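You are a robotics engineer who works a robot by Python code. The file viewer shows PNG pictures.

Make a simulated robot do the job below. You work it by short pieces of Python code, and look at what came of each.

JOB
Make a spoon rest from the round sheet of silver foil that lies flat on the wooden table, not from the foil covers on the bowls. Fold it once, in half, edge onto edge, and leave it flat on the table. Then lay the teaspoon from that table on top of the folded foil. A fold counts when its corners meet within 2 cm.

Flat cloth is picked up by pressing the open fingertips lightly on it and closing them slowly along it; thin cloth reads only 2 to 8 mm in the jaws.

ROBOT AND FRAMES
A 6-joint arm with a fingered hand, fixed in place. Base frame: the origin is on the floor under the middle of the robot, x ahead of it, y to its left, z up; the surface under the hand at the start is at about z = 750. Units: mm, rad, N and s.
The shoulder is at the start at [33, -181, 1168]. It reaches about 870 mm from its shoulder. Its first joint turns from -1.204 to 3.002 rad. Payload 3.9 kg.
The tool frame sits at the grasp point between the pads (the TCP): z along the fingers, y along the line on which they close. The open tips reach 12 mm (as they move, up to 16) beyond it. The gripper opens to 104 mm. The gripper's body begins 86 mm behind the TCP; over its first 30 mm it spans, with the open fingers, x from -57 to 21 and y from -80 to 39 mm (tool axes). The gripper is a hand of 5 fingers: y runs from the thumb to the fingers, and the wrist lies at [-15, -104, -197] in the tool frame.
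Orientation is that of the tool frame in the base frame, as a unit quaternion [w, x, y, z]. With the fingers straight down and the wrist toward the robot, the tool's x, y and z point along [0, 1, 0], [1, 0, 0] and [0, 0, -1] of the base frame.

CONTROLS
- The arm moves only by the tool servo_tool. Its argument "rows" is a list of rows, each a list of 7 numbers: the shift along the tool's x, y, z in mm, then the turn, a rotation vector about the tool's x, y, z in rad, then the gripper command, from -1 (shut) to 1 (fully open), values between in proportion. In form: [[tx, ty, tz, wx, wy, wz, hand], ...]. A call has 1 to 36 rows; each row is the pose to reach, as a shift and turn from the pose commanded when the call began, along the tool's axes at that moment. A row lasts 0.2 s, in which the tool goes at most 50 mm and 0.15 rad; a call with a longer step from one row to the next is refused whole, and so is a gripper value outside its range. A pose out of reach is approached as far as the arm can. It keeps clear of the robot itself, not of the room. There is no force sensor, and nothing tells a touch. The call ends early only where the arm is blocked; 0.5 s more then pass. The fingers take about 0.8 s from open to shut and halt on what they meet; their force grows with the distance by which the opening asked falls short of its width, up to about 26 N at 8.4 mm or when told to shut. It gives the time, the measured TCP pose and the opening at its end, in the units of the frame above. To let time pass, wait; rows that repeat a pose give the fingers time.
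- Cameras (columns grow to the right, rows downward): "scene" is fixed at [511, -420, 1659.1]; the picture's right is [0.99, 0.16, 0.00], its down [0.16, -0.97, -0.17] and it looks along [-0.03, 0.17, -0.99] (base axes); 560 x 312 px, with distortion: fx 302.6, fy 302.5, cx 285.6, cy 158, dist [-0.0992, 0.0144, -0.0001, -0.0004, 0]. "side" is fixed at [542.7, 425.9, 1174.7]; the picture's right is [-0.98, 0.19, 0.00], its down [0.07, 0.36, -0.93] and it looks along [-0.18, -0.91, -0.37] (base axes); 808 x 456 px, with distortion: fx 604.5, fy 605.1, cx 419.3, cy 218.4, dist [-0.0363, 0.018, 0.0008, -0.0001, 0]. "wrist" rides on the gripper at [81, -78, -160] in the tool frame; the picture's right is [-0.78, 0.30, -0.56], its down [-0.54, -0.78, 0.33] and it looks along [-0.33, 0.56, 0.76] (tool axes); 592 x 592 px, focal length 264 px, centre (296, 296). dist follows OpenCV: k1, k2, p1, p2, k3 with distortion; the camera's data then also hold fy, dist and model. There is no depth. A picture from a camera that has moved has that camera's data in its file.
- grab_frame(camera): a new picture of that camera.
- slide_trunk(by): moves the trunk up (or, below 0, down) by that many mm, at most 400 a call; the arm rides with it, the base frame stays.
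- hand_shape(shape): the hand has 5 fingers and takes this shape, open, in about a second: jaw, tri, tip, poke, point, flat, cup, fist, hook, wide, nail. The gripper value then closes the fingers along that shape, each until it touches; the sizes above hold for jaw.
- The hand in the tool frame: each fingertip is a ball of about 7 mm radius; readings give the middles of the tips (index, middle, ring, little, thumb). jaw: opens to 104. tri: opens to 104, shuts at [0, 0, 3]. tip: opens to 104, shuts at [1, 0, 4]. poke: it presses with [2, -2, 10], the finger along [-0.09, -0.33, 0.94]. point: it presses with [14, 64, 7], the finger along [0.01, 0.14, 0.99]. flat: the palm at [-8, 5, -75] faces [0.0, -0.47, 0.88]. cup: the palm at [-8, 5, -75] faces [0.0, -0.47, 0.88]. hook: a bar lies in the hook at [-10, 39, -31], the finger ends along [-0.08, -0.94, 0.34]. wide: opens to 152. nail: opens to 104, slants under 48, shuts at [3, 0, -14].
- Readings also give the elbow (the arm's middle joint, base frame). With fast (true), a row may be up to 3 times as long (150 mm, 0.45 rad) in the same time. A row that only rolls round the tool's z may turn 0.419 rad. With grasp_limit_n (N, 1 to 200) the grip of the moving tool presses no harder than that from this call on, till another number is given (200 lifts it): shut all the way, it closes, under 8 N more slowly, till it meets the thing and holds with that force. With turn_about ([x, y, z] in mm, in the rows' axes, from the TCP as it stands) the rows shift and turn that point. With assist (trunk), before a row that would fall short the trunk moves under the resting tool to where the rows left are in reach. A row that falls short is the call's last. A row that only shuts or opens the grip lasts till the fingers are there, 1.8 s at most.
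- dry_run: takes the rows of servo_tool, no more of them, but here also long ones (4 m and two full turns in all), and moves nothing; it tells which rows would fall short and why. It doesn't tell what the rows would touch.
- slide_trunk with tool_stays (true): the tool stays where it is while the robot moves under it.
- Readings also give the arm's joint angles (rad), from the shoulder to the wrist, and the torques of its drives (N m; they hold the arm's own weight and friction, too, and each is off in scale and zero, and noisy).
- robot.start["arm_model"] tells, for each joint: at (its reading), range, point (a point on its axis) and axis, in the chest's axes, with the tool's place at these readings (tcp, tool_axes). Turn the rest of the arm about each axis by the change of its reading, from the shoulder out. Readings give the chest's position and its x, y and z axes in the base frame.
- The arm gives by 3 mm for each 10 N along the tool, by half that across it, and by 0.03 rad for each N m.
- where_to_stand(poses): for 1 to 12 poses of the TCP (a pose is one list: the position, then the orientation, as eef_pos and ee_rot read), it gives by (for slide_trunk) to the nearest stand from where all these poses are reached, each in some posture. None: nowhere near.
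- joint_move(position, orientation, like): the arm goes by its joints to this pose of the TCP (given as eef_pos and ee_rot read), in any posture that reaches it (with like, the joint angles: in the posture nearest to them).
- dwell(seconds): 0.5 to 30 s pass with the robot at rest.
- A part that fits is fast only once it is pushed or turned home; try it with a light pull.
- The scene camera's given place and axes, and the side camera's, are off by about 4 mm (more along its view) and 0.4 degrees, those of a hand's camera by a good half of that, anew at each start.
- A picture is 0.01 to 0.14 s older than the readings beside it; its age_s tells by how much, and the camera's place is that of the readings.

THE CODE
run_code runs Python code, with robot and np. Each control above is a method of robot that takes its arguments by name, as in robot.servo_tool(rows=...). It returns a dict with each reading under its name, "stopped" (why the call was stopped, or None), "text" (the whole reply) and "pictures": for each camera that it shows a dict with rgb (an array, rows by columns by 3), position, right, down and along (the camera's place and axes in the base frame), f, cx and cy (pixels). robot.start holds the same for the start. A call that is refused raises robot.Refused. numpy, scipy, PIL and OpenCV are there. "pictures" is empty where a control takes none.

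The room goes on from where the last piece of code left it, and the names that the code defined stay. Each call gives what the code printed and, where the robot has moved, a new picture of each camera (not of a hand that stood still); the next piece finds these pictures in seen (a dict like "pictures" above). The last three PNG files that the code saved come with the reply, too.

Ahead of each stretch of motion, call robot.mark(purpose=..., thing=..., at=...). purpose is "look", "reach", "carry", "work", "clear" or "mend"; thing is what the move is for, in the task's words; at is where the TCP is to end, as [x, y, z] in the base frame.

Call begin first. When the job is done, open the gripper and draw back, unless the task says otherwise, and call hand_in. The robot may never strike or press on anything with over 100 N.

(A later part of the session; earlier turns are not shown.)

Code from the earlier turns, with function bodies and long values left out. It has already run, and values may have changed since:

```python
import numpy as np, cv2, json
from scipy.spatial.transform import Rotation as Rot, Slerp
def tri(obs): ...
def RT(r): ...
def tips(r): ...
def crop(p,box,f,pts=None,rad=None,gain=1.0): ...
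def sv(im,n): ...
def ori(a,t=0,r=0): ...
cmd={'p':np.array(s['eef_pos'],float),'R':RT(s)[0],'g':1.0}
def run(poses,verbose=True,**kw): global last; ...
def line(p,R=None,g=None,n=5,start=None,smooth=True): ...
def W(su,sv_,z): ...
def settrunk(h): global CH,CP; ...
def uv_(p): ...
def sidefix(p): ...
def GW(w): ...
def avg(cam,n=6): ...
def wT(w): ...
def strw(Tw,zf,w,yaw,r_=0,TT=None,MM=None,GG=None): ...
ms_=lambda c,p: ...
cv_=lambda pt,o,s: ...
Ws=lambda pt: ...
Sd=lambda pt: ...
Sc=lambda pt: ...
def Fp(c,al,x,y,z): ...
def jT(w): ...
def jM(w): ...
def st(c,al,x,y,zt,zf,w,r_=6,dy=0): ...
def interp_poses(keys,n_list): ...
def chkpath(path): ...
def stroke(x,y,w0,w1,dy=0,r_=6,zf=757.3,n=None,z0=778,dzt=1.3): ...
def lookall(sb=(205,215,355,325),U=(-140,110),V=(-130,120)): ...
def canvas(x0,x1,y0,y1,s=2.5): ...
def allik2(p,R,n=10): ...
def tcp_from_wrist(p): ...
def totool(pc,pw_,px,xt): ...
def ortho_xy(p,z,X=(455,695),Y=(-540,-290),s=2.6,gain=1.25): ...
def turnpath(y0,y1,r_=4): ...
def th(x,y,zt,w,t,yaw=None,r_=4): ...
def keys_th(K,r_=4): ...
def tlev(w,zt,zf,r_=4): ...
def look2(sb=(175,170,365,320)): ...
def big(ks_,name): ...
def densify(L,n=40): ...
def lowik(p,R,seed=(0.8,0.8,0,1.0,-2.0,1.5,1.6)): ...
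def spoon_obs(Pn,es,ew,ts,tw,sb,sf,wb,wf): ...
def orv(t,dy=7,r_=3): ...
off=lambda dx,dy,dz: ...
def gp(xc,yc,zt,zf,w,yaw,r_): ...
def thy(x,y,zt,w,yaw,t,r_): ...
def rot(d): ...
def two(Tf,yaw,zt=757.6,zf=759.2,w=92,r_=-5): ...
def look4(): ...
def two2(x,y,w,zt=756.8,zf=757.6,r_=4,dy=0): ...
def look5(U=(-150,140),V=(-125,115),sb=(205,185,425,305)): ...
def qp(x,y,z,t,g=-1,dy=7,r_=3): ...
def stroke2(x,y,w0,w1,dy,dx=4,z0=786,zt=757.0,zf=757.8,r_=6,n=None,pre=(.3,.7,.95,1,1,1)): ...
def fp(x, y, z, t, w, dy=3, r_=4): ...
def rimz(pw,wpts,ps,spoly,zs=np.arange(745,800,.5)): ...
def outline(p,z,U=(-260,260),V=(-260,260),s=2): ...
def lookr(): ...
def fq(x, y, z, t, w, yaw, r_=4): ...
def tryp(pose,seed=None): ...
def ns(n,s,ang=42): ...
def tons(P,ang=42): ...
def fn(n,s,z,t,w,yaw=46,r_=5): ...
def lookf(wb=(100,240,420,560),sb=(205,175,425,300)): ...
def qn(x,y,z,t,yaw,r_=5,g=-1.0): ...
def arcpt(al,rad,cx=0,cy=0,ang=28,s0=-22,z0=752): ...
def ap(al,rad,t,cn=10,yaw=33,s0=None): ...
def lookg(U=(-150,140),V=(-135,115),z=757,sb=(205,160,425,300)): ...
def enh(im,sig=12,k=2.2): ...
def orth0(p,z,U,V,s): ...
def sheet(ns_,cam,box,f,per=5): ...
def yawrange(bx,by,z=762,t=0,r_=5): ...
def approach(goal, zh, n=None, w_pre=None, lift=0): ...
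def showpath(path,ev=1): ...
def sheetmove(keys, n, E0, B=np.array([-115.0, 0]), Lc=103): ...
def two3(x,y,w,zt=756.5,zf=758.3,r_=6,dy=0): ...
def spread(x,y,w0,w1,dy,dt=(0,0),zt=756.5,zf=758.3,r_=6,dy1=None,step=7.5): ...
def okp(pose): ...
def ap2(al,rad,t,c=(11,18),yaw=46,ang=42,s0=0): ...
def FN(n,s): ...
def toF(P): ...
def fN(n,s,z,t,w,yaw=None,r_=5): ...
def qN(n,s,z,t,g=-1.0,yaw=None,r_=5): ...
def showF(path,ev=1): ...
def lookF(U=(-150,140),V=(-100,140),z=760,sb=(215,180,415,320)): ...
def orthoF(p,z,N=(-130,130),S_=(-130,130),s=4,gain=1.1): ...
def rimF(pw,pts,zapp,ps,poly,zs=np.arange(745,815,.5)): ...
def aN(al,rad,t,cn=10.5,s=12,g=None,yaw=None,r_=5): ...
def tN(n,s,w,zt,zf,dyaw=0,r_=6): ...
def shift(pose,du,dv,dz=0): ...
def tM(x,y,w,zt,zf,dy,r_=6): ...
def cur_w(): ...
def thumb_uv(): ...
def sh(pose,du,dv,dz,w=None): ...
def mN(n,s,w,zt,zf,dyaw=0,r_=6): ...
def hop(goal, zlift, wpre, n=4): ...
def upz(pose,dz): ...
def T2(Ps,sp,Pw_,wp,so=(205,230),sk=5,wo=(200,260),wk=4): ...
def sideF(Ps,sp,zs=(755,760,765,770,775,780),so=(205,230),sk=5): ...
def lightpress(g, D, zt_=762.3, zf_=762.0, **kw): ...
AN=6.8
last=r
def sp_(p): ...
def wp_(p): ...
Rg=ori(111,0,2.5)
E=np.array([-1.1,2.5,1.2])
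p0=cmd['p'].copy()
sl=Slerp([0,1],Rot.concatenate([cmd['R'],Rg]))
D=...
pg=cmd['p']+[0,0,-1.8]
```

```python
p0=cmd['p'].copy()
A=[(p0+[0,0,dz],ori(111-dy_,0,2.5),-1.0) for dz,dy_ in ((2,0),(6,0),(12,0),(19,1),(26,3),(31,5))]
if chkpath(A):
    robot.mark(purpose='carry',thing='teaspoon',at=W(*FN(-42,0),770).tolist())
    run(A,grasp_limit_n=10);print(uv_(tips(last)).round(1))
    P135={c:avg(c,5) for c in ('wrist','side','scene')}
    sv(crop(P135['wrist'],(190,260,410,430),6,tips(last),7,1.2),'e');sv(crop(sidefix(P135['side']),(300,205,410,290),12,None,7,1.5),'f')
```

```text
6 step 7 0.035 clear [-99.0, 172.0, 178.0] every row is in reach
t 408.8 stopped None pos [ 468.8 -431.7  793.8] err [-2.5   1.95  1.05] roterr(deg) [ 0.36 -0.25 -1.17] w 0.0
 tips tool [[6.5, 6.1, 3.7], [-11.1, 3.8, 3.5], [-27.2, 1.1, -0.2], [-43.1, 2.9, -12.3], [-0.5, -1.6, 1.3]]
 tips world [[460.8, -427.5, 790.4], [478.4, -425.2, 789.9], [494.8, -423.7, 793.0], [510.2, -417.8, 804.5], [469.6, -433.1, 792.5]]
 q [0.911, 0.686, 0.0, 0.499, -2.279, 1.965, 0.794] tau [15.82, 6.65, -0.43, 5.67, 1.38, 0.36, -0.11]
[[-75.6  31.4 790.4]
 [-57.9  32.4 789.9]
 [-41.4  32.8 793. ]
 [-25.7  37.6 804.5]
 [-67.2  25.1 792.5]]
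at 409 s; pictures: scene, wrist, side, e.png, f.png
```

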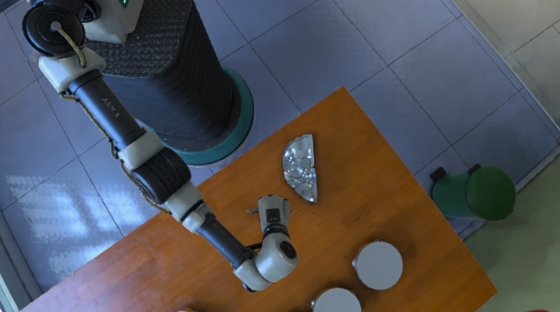

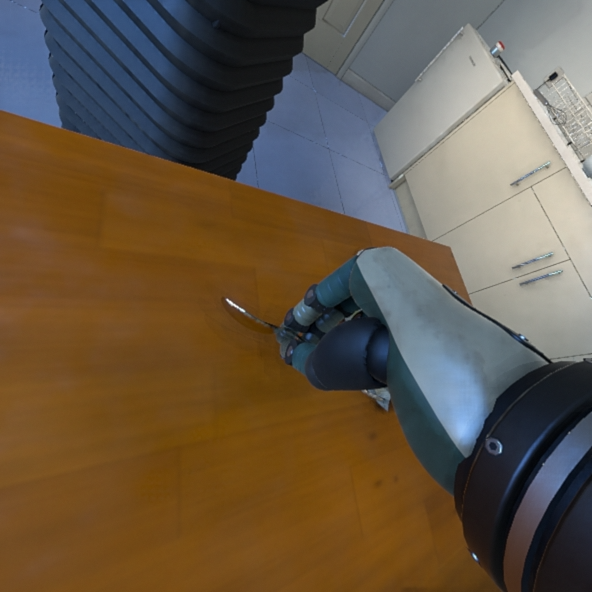

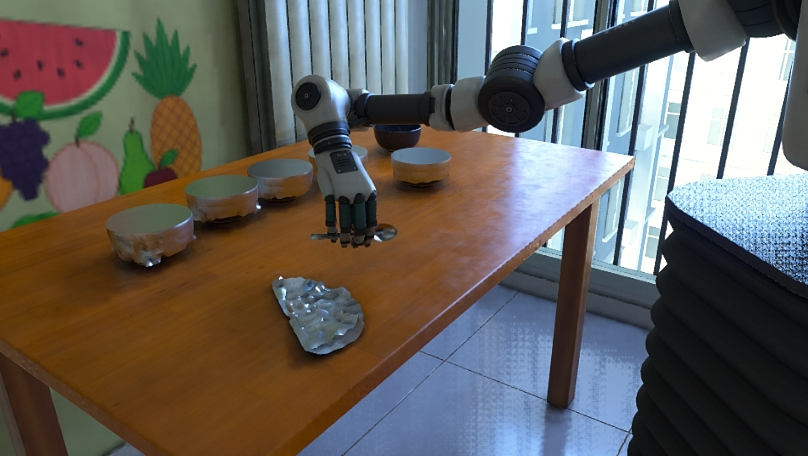

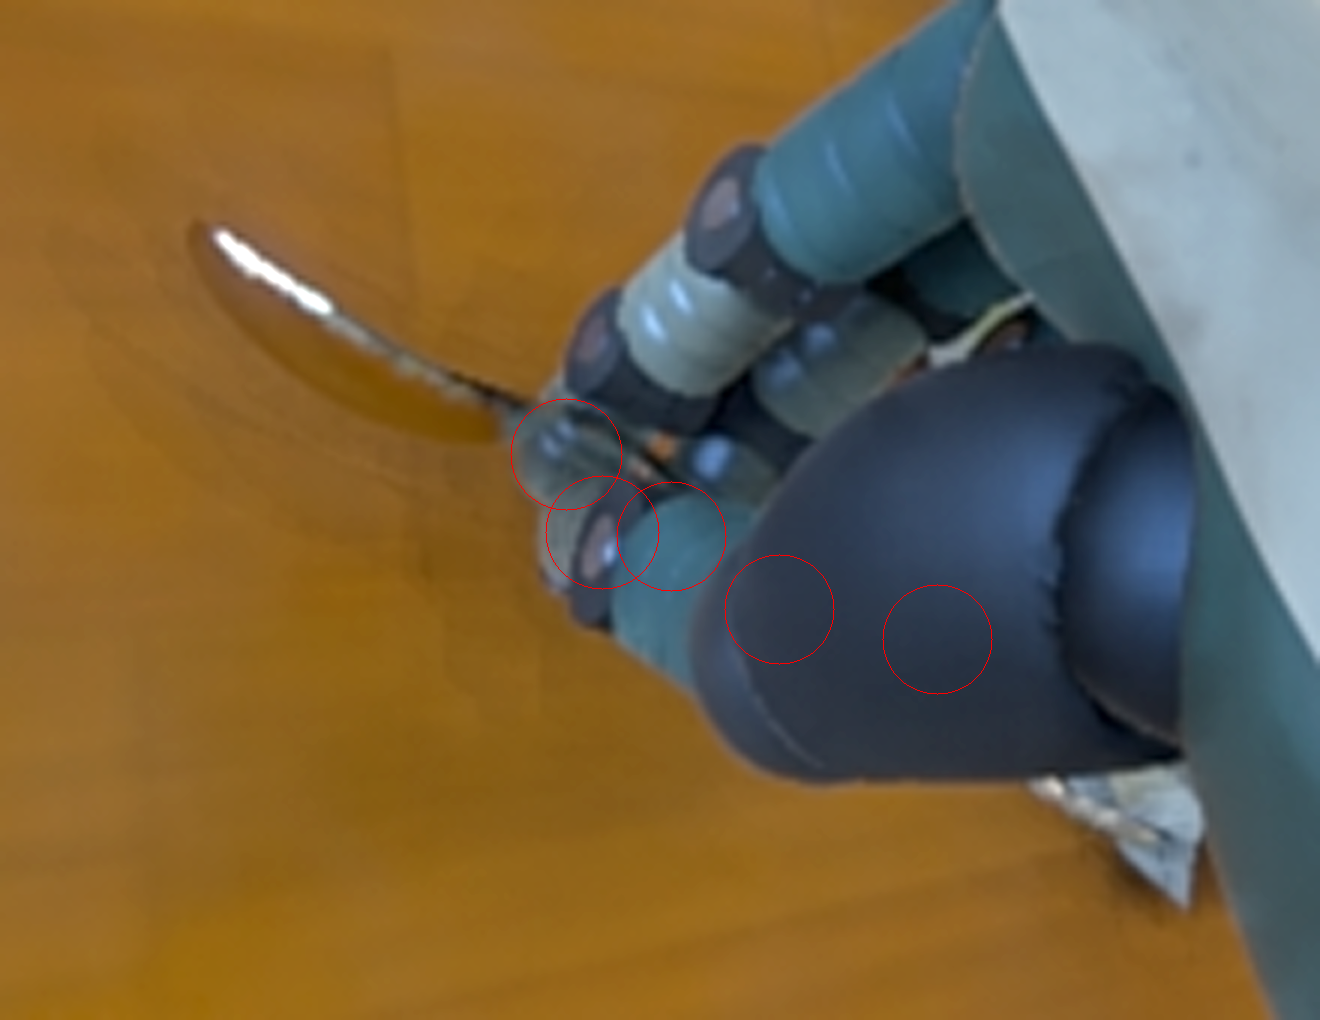

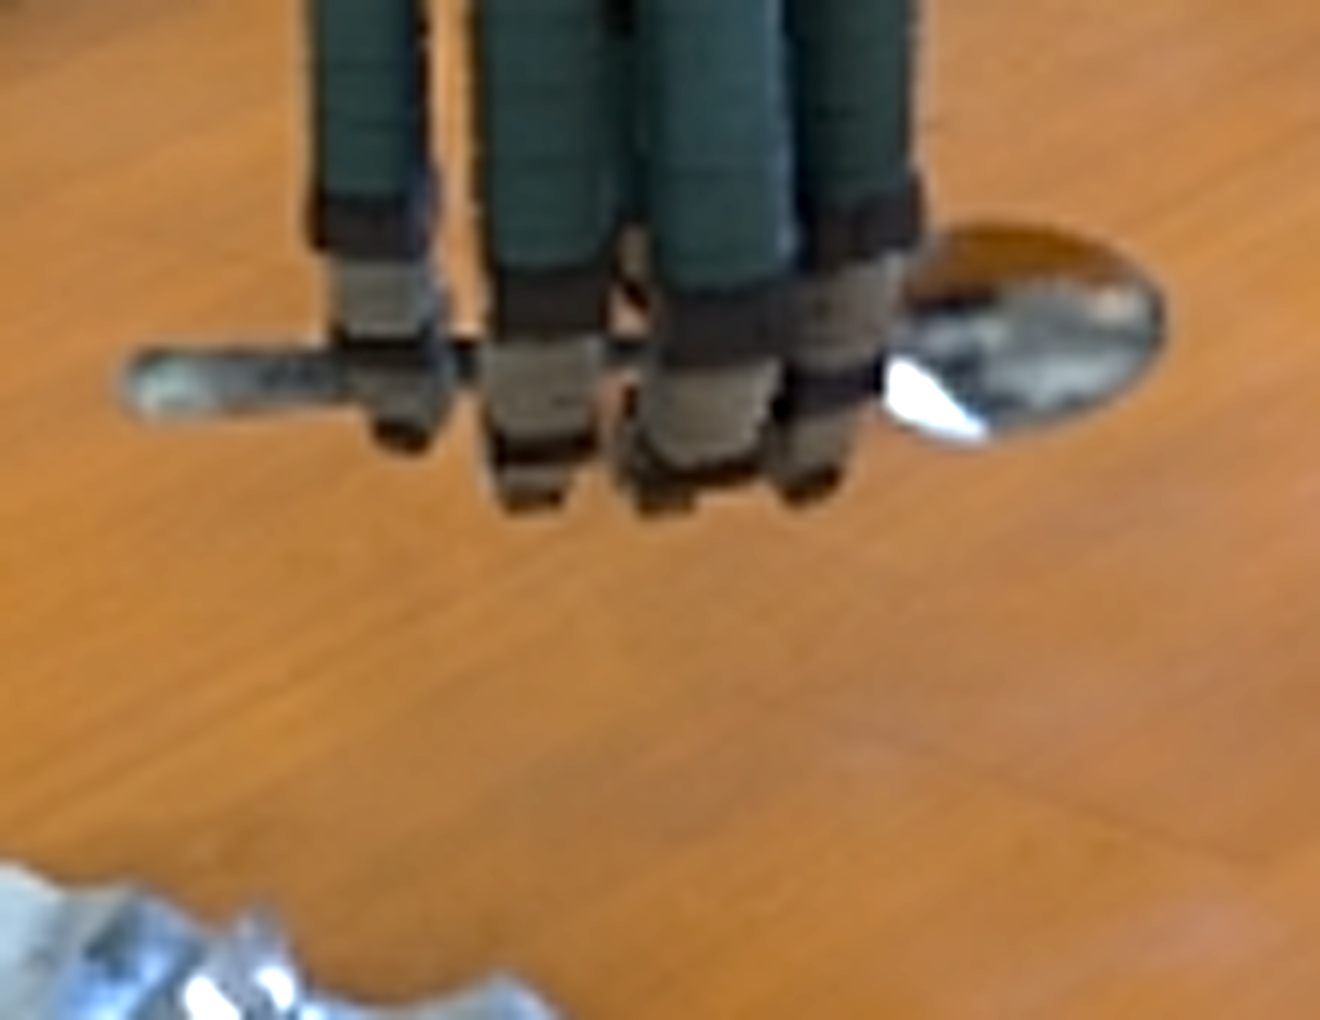

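```python
sf=sidefix(P135['side']);Pw=P135['wrist'];R_,t_=RT(last)
def sp_(p): return (300+p[0]/12-.5,205+p[1]/12-.5)
def wp_(p): return (190+p[0]/6-.5,260+p[1]/6-.5)
SP={}
for nm,s_,w_ in (('tip',(1168,322),(192,222)),('end',(124,385),(1160,840))):
    X,e=tri([(sf,[sp_(s_)]),(Pw,[wp_(w_)])]);SP[nm]=R_.inv().apply(X-t_);print(nm,uv_(X).round(1),e,SP[nm].round(1))
print(np.linalg.norm(SP['tip']-SP['end']))
for yw in (8,12,16,20):
  for r_ in (2.5,8,14):
    R=ori(yw,0,r_);d=R.apply(SP['end']-SP['tip']);print(yw,r_,'dir uv',round(np.degrees(np.arctan2(d[1],d[0]))-4,1),'dz',round(d[2],1),okp(qn(*FN(-42,3),768,0,yw,r_)),okp(qn(*FN(-42,3),800,0,yw,r_)))
```

```text
tip [[-127.4   20.1  795.1]] [0.5, 0.5] [59.6  4.8  1. ]
end [[ 11.2  34.3 808.4]] [1.3, 1.3] [-78.6  -7.3 -17.6]
139.96182739179687
8 2.5 dir uv -91.0 dz 12.6 (0.0, np.float64(1.47), 0.06, 103) (0.0, np.float64(1.53), 0.01, 111)
8 8 dir uv -90.9 dz -0.7 (0.0, np.float64(1.4), 0.09, 107) (0.0, np.float64(1.46), 0.03, 116)
8 14 dir uv -91.0 dz -15.3 (0.0, np.float64(1.32), 0.13, 111) (0.0, np.float64(1.39), 0.06, 119)
12 2.5 dir uv -87.0 dz 12.6 (0.0, np.float64(1.44), 0.15, 104) (0.0, np.float64(1.5), 0.1, 113)
12 8 dir uv -86.9 dz -0.7 (0.0, np.float64(1.36), 0.18, 109) (0.0, np.float64(1.43), 0.13, 117)
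12 14 dir uv -87.0 dz -15.3 (0.0, np.float64(1.28), 0.23, 112) (0.0, np.float64(1.35), 0.16, 121)
16 2.5 dir uv -83.0 dz 12.6 (0.0, np.float64(1.4), 0.25, 106) (0.0, np.float64(1.47), 0.2, 115)
16 8 dir uv -82.9 dz -0.7 (0.0, np.float64(1.33), 0.28, 110) (0.0, np.float64(1.39), 0.22, 119)
16 14 dir uv -83.0 dz -15.3 (0.0, np.float64(1.24), 0.32, 114) (0.0, np.float64(1.31), 0.25, 123)
20 2.5 dir uv -79.0 dz 12.6 (0.0, np.float64(1.37), 0.34, 108) (0.0, np.float64(1.43), 0.29, 116)
20 8 dir uv -78.9 dz -0.7 (0.0, np.float64(1.29), 0.37, 112) (0.0, np.float64(1.35), 0.31, 121)
20 14 dir uv -79.0 dz -15.3 (0.0, np.float64(1.19), 0.41, 117) (0.0, np.float64(1.26), 0.34, 125)
at 409 s; pictures: none, as the robot has not moved
```

```python
cen=(SP['tip']+SP['end'])/2
def placepose(n,s,zth,t,yw=16,r_=9,w=0):
    R=ori(yw,t,r_);p=W(*FN(n,s),0)-R.apply(cen);th_=np.array([-0.5,-1.6,1.3]) if w==0 else wT(w)
    low=min((R.apply(x))[2] for x in (th_,[-11.1,3.8,3.5],[6.5,6.1,3.7],[-27.2,1.1,-0.2]))
    p[2]=zth-low;return (p-np.array([-.8,0,1.5]),R,-1.0 if w==0 else GW(w))
for t in (0,-12,-20):
  for yw in (15,20):
    g=placepose(-33,3,767,t,yw);d=g[1].apply(SP['end']-SP['tip']);print(t,yw,okp(g),okp(upz(g,30)),'dirF',round(np.degrees(np.arctan2(d[1],d[0]))-4-AN,1),'dz',round(d[2],1))
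```

```text
0 15 (0.0, np.float64(1.32), 0.25, 108) (0.0, np.float64(1.38), 0.19, 115) dirF -90.7 dz -3.2
0 20 (0.0, np.float64(1.27), 0.37, 110) (0.0, np.float64(1.34), 0.31, 118) dirF -85.7 dz -3.2
-12 15 (0.0, np.float64(1.37), 0.36, 99) (0.0, np.float64(1.44), 0.28, 108) dirF -90.4 dz -5.6
-12 20 (0.0, np.float64(1.31), 0.5, 99) (0.0, np.float64(1.38), 0.42, 109) dirF -85.4 dz -5.6
-20 15 (0.0, np.float64(1.37), 0.53, 83) (0.0, np.float64(1.44), 0.41, 102) dirF -90.0 dz -7.1
-20 20 (0.0, np.float64(1.31), 0.67, 78) (0.0, np.float64(1.39), 0.56, 102) dirF -85.0 dz -7.1
at 409 s; pictures: none, as the robot has not moved
```

```python
gP=placepose(-33,3,767,-20,15,8)
p0=cmd['p'].copy();pre=gP[0]+[0,0,28]
ks=np.cumsum([.2,.45,.7,.9]+[1]*11+[.9,.7,.45,.2]);ks/=ks[-1]
A=[(p0+(pre-p0)*k+[0,0,14*np.sin(np.pi*k)],ori(106+(15-106)*k,-20*k**1.5,2.5+5.5*k),-1.0) for k in ks]
print([round(min((p_+R_.apply(SP[n_]))[2] for n_ in SP)) for p_,R_,_ in A])
if chkpath(A):
    robot.mark(purpose='carry',thing='teaspoon',at=gP[0].tolist())
    run(A,grasp_limit_n=10)
    P136=lookF(U=(-80,130),V=(40,290),z=790,sb=(245,225,415,370))
    sv(crop(P136['wrist'],(130,220,430,480),4,None,7,1.2),'e')
```

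```text
[795, 797, 799, 802, 805, 808, 810, 812, 813, 814, 814, 814, 813, 811, 808, 805, 803, 801, 801]
19 step 12 0.106 clear [178.0, 172.0, 163.0, 149.0, 130.0, 111.0, 101.0, 101.0] every row is in reach
t 413.0 stopped None pos [ 554.1 -276.   797.7] err [ 1.47 -0.95  0.79] roterr(deg) [ 0.07 -0.35 -1.3 ] w 0.0
 tips tool [[6.5, 6.1, 3.7], [-11.1, 3.8, 3.5], [-27.2, 1.1, -0.2], [-43.1, 2.9, -12.3], [-0.5, -1.6, 1.3]]
 tips world [[558.9, -267.7, 797.2], [561.7, -285.0, 794.3], [562.7, -301.7, 794.7], [565.2, -319.0, 804.5], [553.2, -276.5, 795.9]]
 q [0.222, 0.621, 0.0, 1.487, -1.997, 0.749, 2.655] tau [11.13, 7.3, -0.34, 7.08, 1.35, -0.73, -0.07]
[[-21.9, 19.7, 797.2], [-22.4, 2.2, 794.3], [-24.6, -14.4, 794.7], [-25.4, -31.9, 804.5], [-29.2, 12.0, 795.9]]
at 413 s; pictures: scene, wrist, side, a.png, b.png, e.png
```

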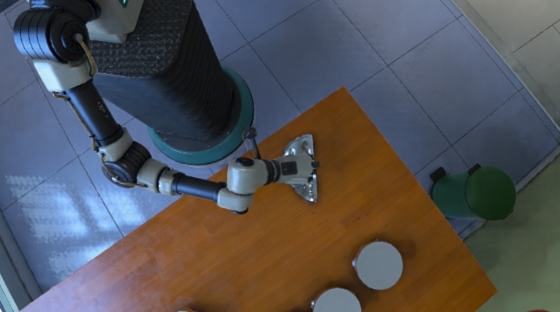

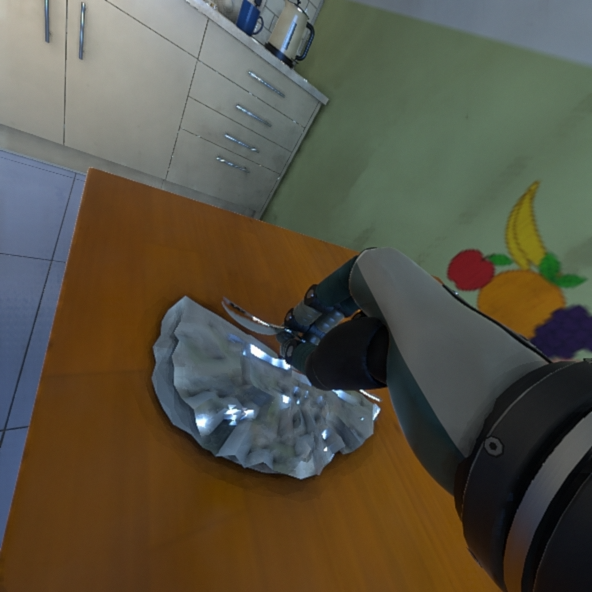

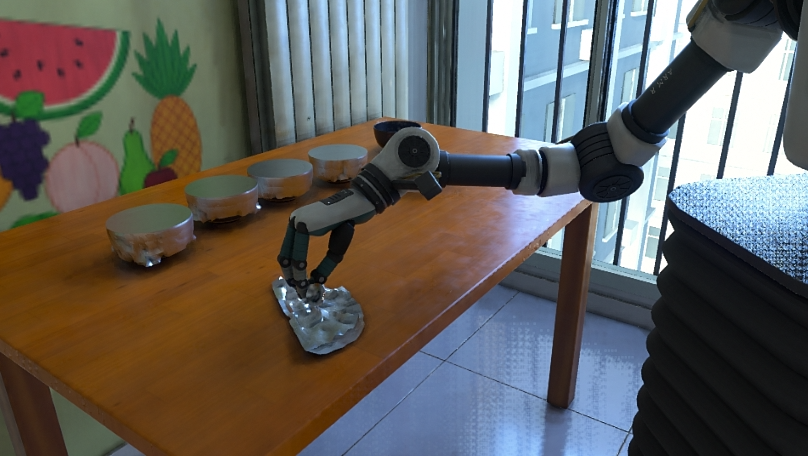

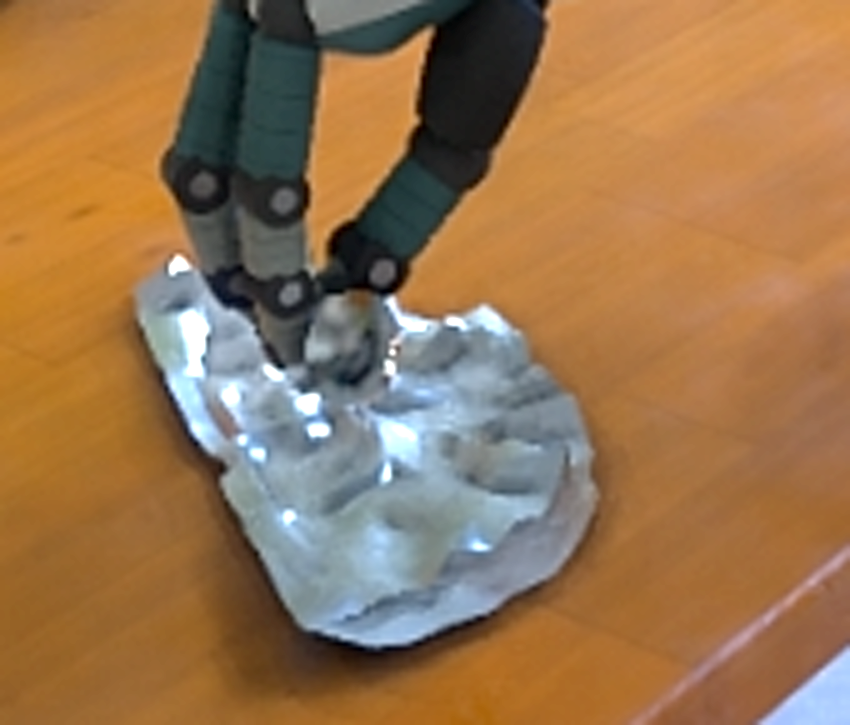

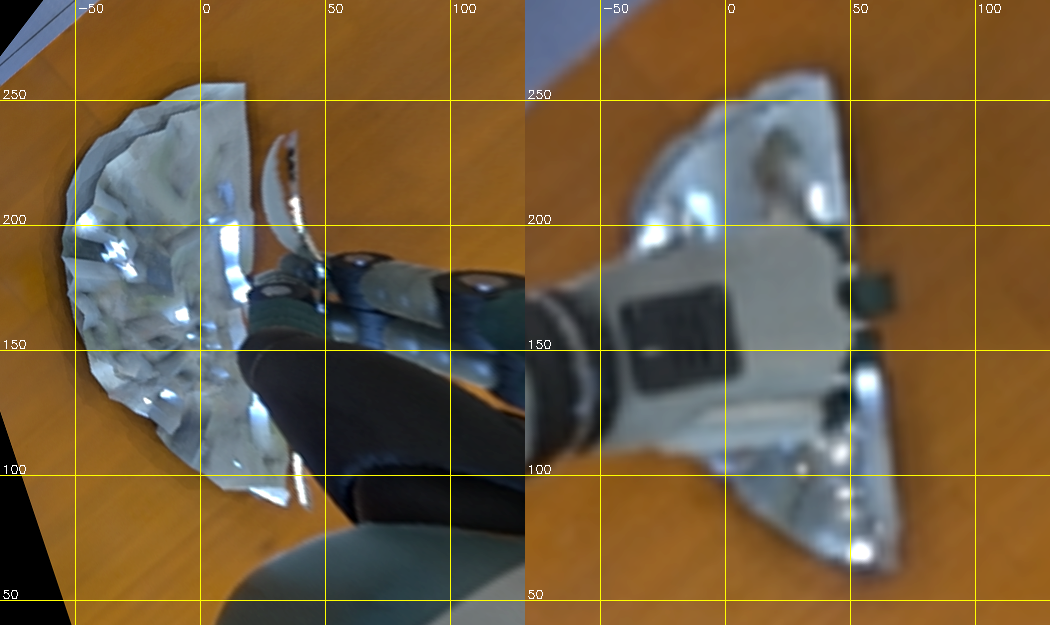

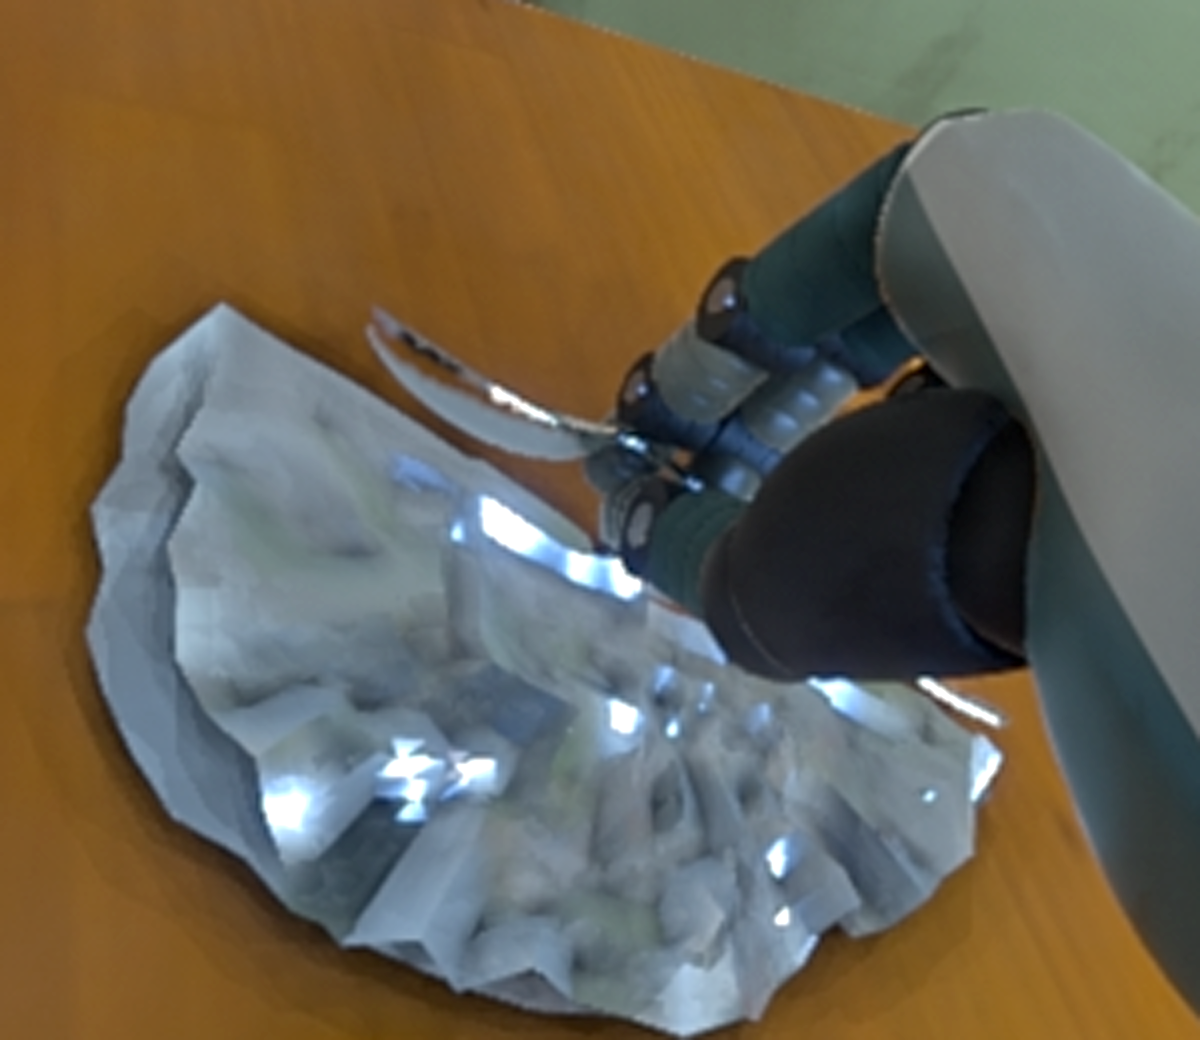

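```python
gP=placepose(-40,2,767,-20,17,8)
p0=cmd['p'].copy();sl=Slerp([0,1],Rot.concatenate([cmd['R'],gP[1]]))
D=[(p0+(gP[0]-p0)*np.array([k1,k1,k2]),sl(k1),-1.0) for k1,k2 in ((.25,.1),(.6,.28),(.9,.5),(1,.72),(1,.9),(1,1))]
if chkpath(D):
    run(D,grasp_limit_n=10)
    P137=lookF(U=(-80,130),V=(40,290),z=765,sb=(245,245,395,370))
    sv(crop(P137['wrist'],(130,220,430,480),4,None,7,1.2),'e')
```

```text
6 step 7 0.012 clear [101.0, 91.0, 83.0] every row is in reach
t 414.5 stopped None pos [ 546.  -278.   771.3] err [ 0.45 -0.67  2.39] roterr(deg) [ 0.03 -0.27 -1.55] w 0.0
 tips tool [[6.5, 6.1, 3.7], [-11.1, 3.8, 3.5], [-27.2, 1.1, -0.2], [-43.1, 2.9, -12.3], [-0.5, -1.6, 1.3]]
 tips world [[550.6, -269.5, 770.8], [553.9, -286.7, 767.9], [555.4, -303.4, 768.3], [558.4, -320.6, 778.1], [545.1, -278.6, 769.5]]
 q [0.195, 0.595, 0.0, 1.417, -1.908, 0.716, 2.505] tau [10.01, 6.95, -0.41, 7.01, 1.45, -0.78, -0.12]
[[-30.4, 19.4, 770.8], [-30.4, 1.9, 767.9], [-32.1, -14.7, 768.3], [-32.3, -32.2, 778.1], [-37.5, 11.6, 769.5]]
at 415 s; pictures: scene, wrist, side, a.png, b.png, e.png
```

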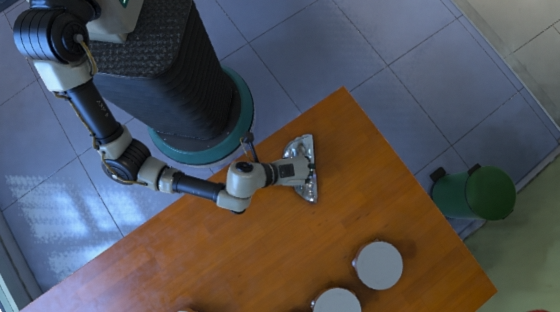

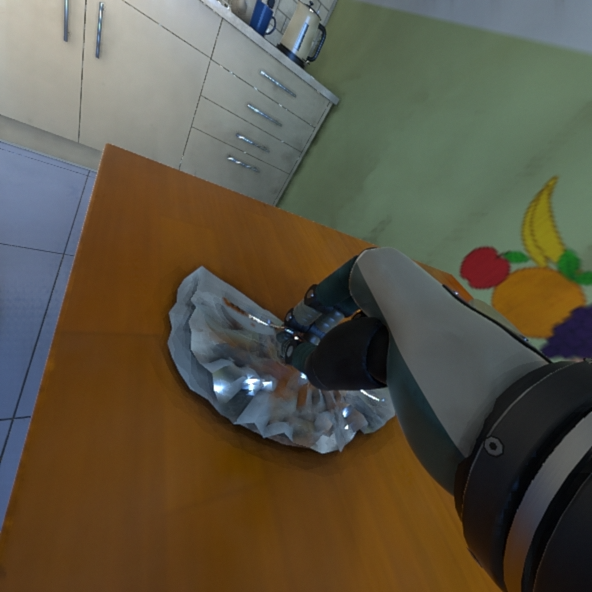

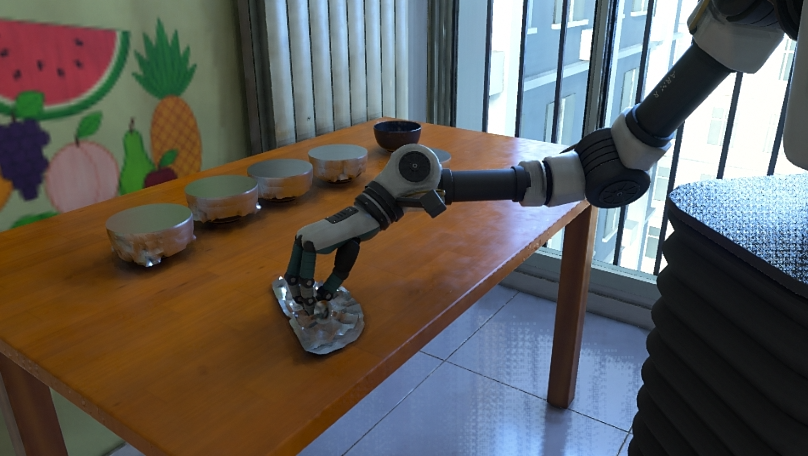

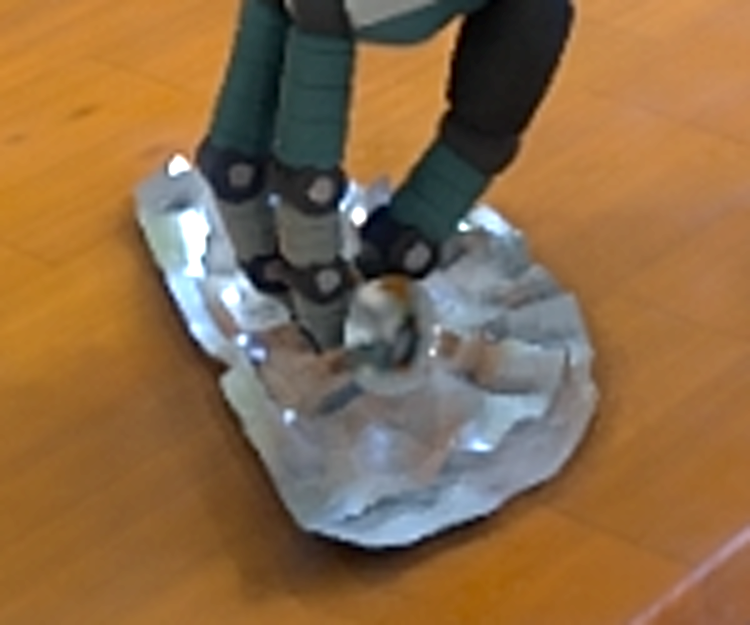

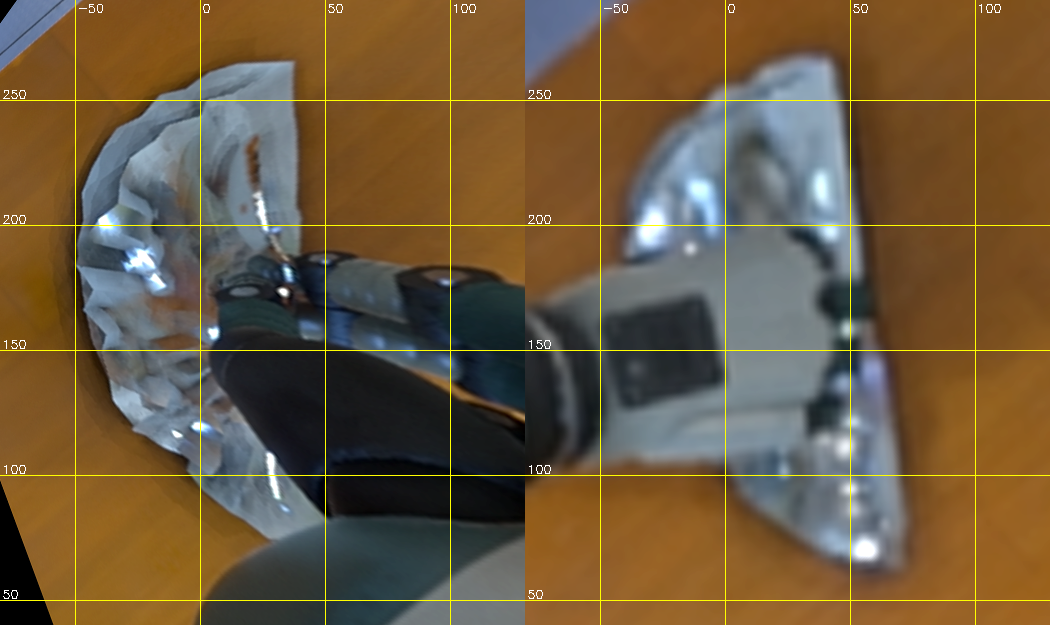

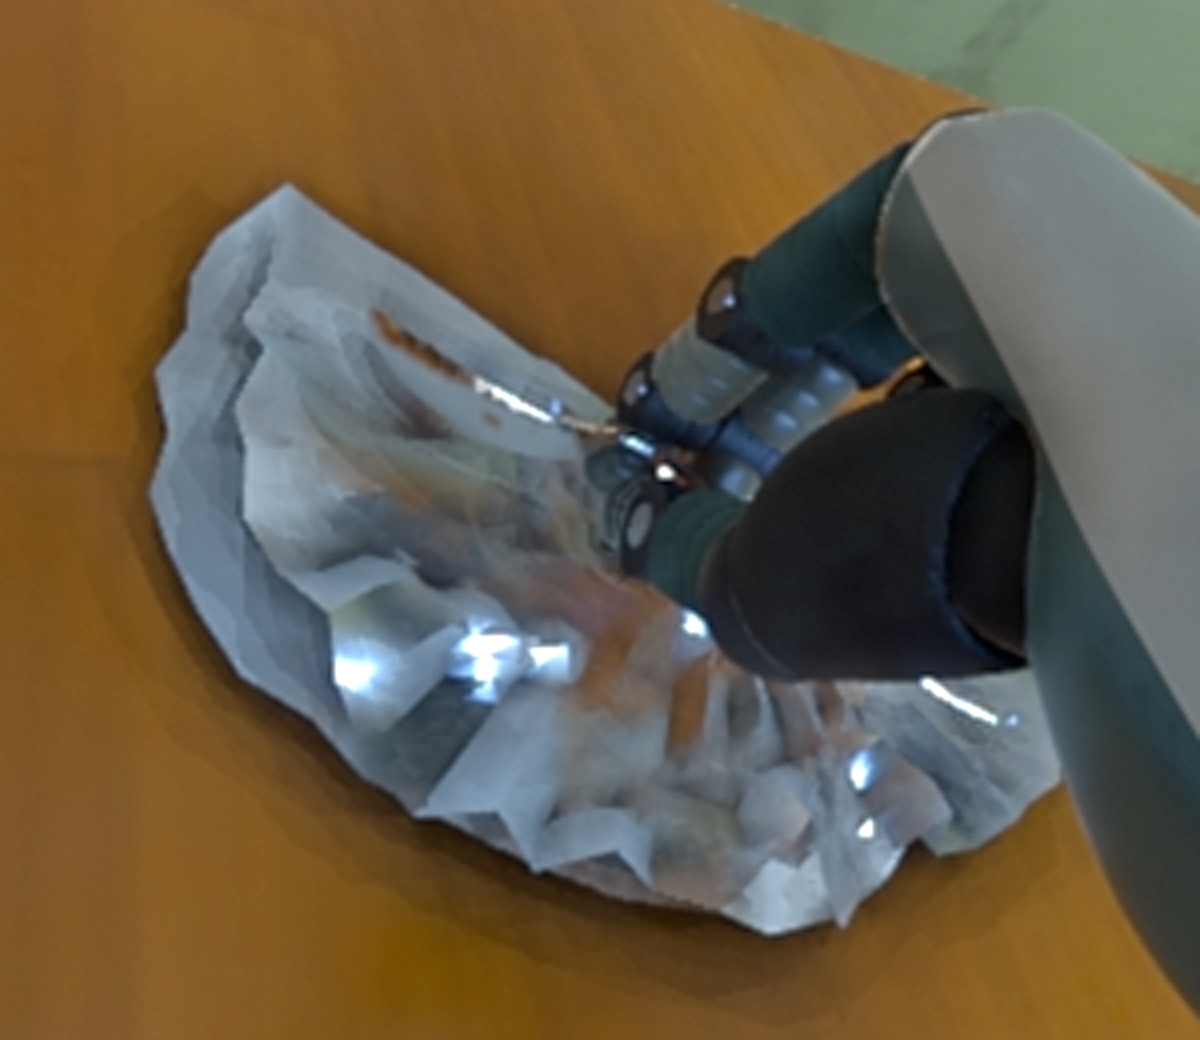

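```python
pg=cmd['p']+[0,0,-3];Rg=cmd['R']
O=[(pg+[0,0,1],Rg,-1.0),(pg,Rg,-1.0)]+[(pg+[0,0,max(0,(w-6)*.15)],Rg,GW(w)) for w in (4,8,12,16,20,24)]
if chkpath(O):
    robot.mark(purpose='clear',thing='teaspoon',at=O[-1][0].tolist())
    run(O,grasp_limit_n=10)
    P138=lookF(U=(-80,130),V=(40,290),z=762,sb=(245,245,395,370))
    sv(crop(P138['wrist'],(130,220,430,480),4,None,7,1.2),'e')
```

```text
8 step 2 0.0 clear [80.0, 80.0, 82.0, 82.0] every row is in reach
t 417.8 stopped None pos [ 547.6 -275.9  771.3] err [2.05 1.43 2.69] roterr(deg) [ 0.03 -0.27 -1.55] w 21.1
 tips tool [[5.3, 19.4, 3.9], [-10.2, 18.8, 3.7], [-28.3, 18.6, 0.3], [-42.8, 22.1, -12.3], [0.0, -19.5, 3.8]]
 tips world [[564.6, -265.2, 775.1], [568.8, -280.0, 773.1], [573.3, -297.8, 773.8], [577.2, -313.4, 784.8], [531.1, -279.9, 761.0]]
 q [0.197, 0.59, 0.0, 1.421, -1.915, 0.717, 2.51] tau [10.52, 7.68, -0.42, 7.0, 1.37, -0.71, -0.11]
[[-15.8, 21.1, 775.1], [-14.4, 5.8, 773.1], [-13.4, -12.6, 773.8], [-12.5, -28.7, 784.8], [-51.5, 12.9, 761.0]]
at 418 s; pictures: scene, wrist, side, a.png, b.png, e.png
```

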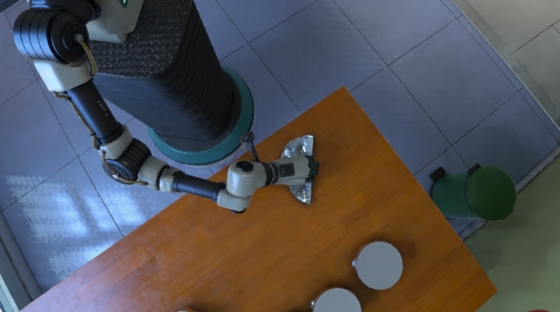

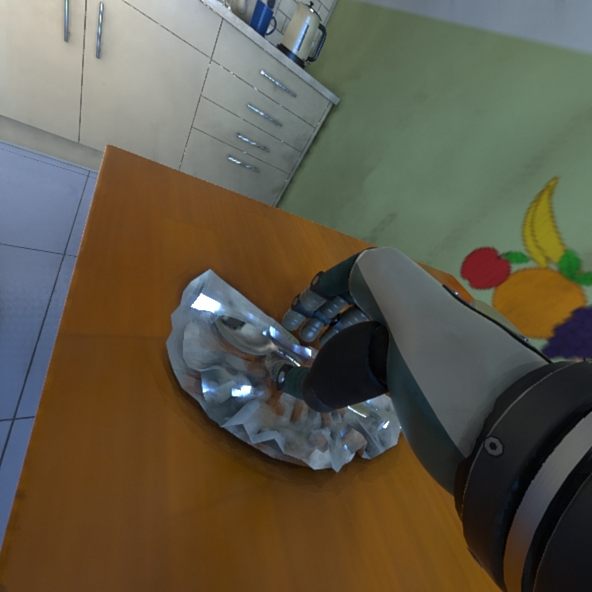

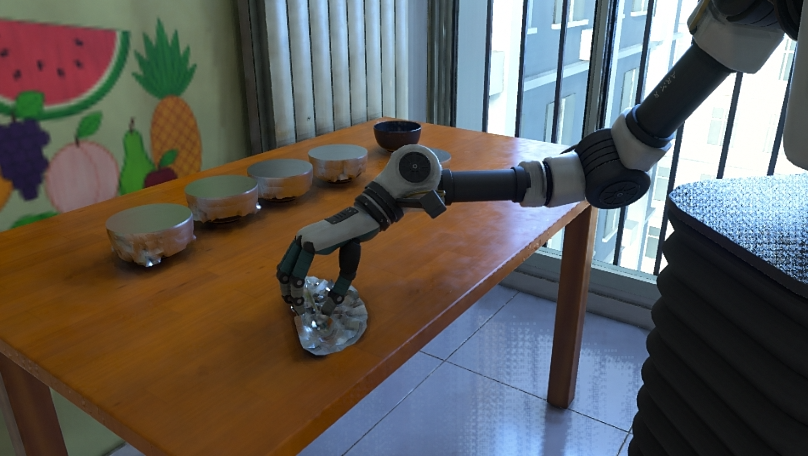

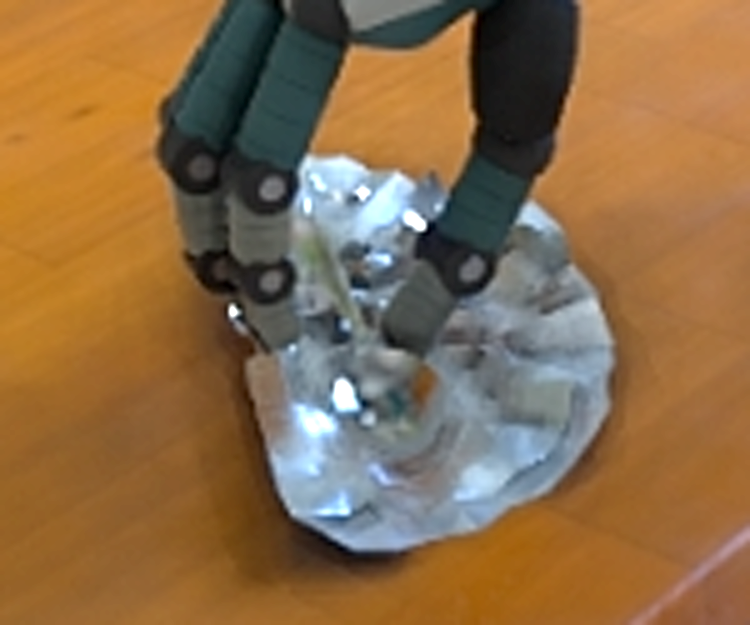

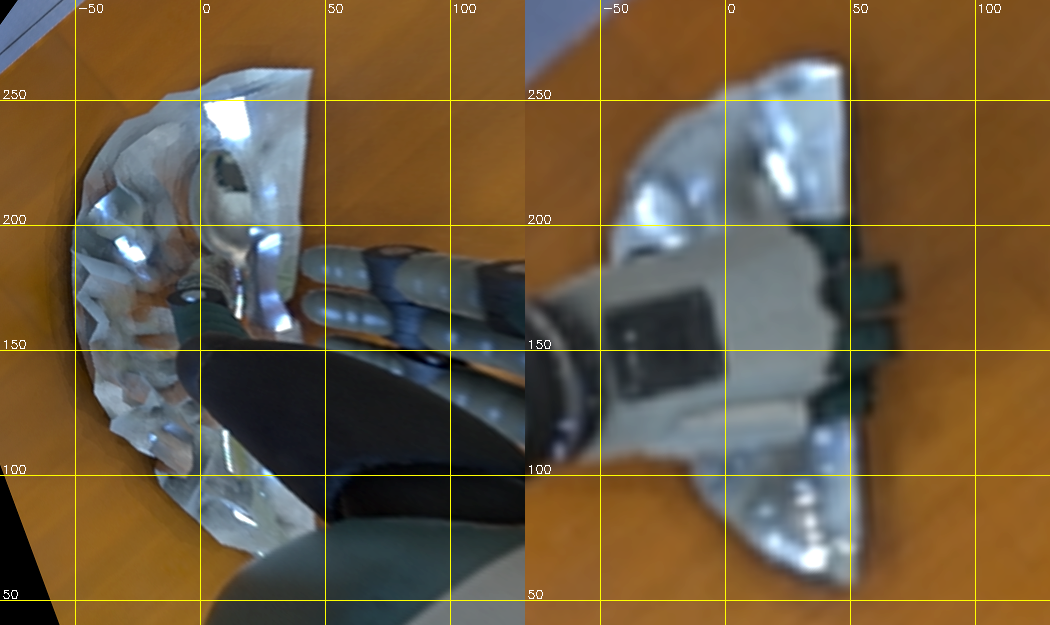

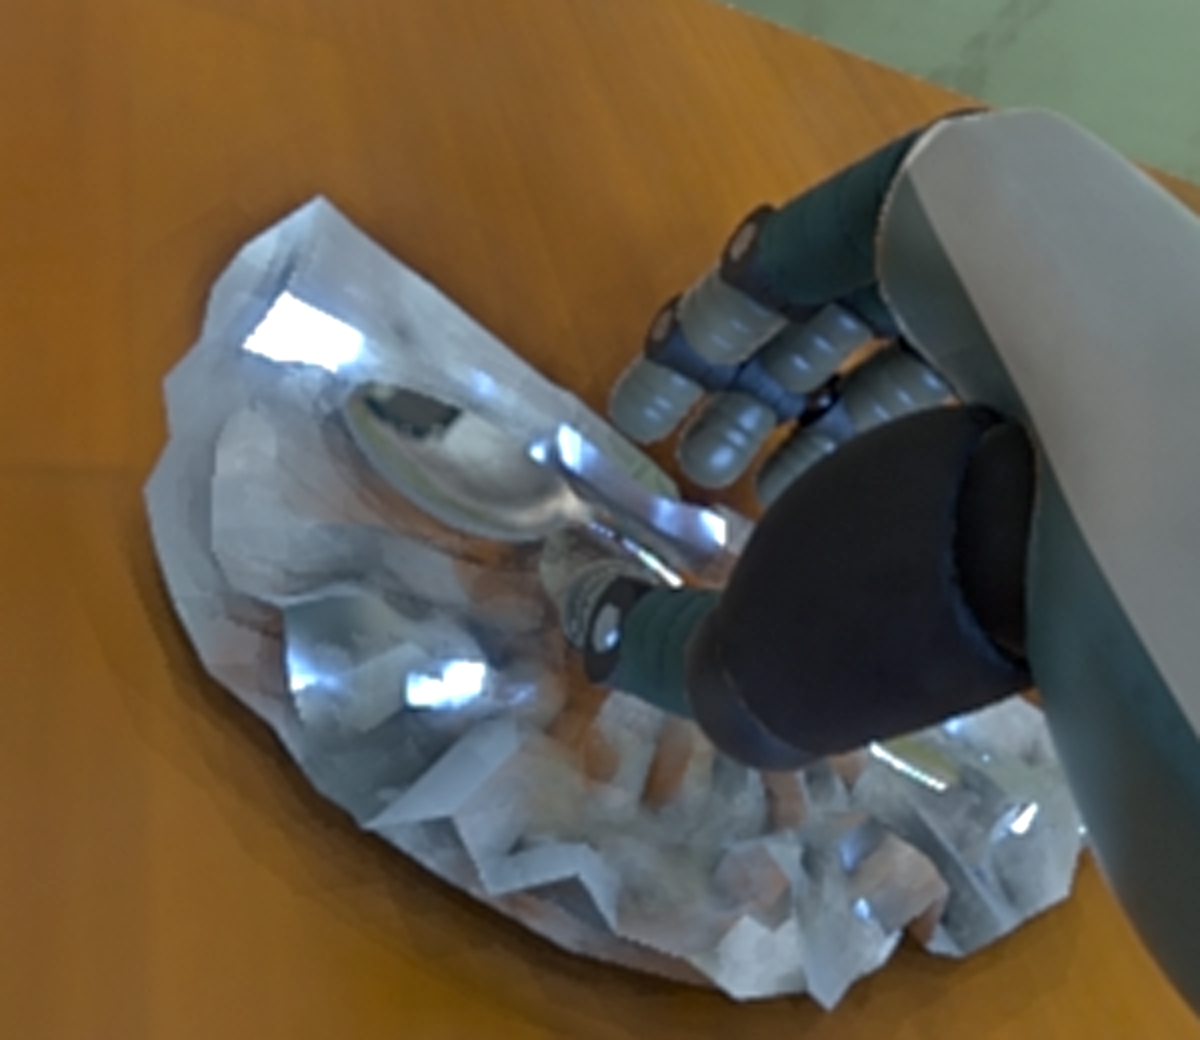

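```python
p0=cmd['p'].copy();Rg=cmd['R'];nn=(W(*FN(1,0),0)-W(*FN(0,0),0))
A=[(p0+[0,0,4]-nn*.5,Rg,GW(24)),(p0+[0,0,12]-nn*1.5,Rg,GW(24)),(p0+[0,0,25]-nn*2,Rg,GW(30))]
A+=line(p0+[0,0,70]-nn*4,ori(19,-10,6),GW(60),4,start=(p0+[0,0,34]-nn*2,Rg,GW(34)))
if chkpath(A):
    robot.mark(purpose='clear',thing='teaspoon on the folded foil',at=A[-1][0].tolist())
    run(A,grasp_limit_n=200)
    P139=lookF(U=(-80,130),V=(40,290),z=762,sb=(245,245,395,370))
    sv(crop(P139['wrist'],(130,260,400,500),5,None,7,1.2),'e')
```

```text
7 step 15 0.062 clear [87.0, 109.0, 123.0, 123.0] every row is in reach
t 419.7 stopped None pos [ 540.4 -277.7  839.7] err [-1.22  0.38  1.09] roterr(deg) [-0.09 -0.32 -1.31] w 60.1
 tips tool [[5.9, 36.8, 4.0], [-11.1, 36.8, 3.2], [-27.6, 37.0, 0.4], [-42.9, 39.6, -11.5], [-0.8, -38.8, 3.3]]
 tips world [[573.6, -260.5, 842.9], [578.9, -276.7, 842.0], [584.0, -292.6, 843.2], [589.7, -308.0, 853.8], [504.7, -289.6, 829.5]]
 q [0.34, 0.684, 0.0, 1.576, -2.112, 1.073, 2.817] tau [11.89, 7.17, -0.35, 5.85, 1.37, -0.79, -0.11]
[[-6.2, 24.0, 842.9], [-4.0, 7.1, 842.0], [-2.0, -9.5, 843.2], [0.7, -25.7, 853.8], [-79.2, 8.3, 829.5]]
at 420 s; pictures: scene, wrist, side, a.png, b.png, e.png
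```

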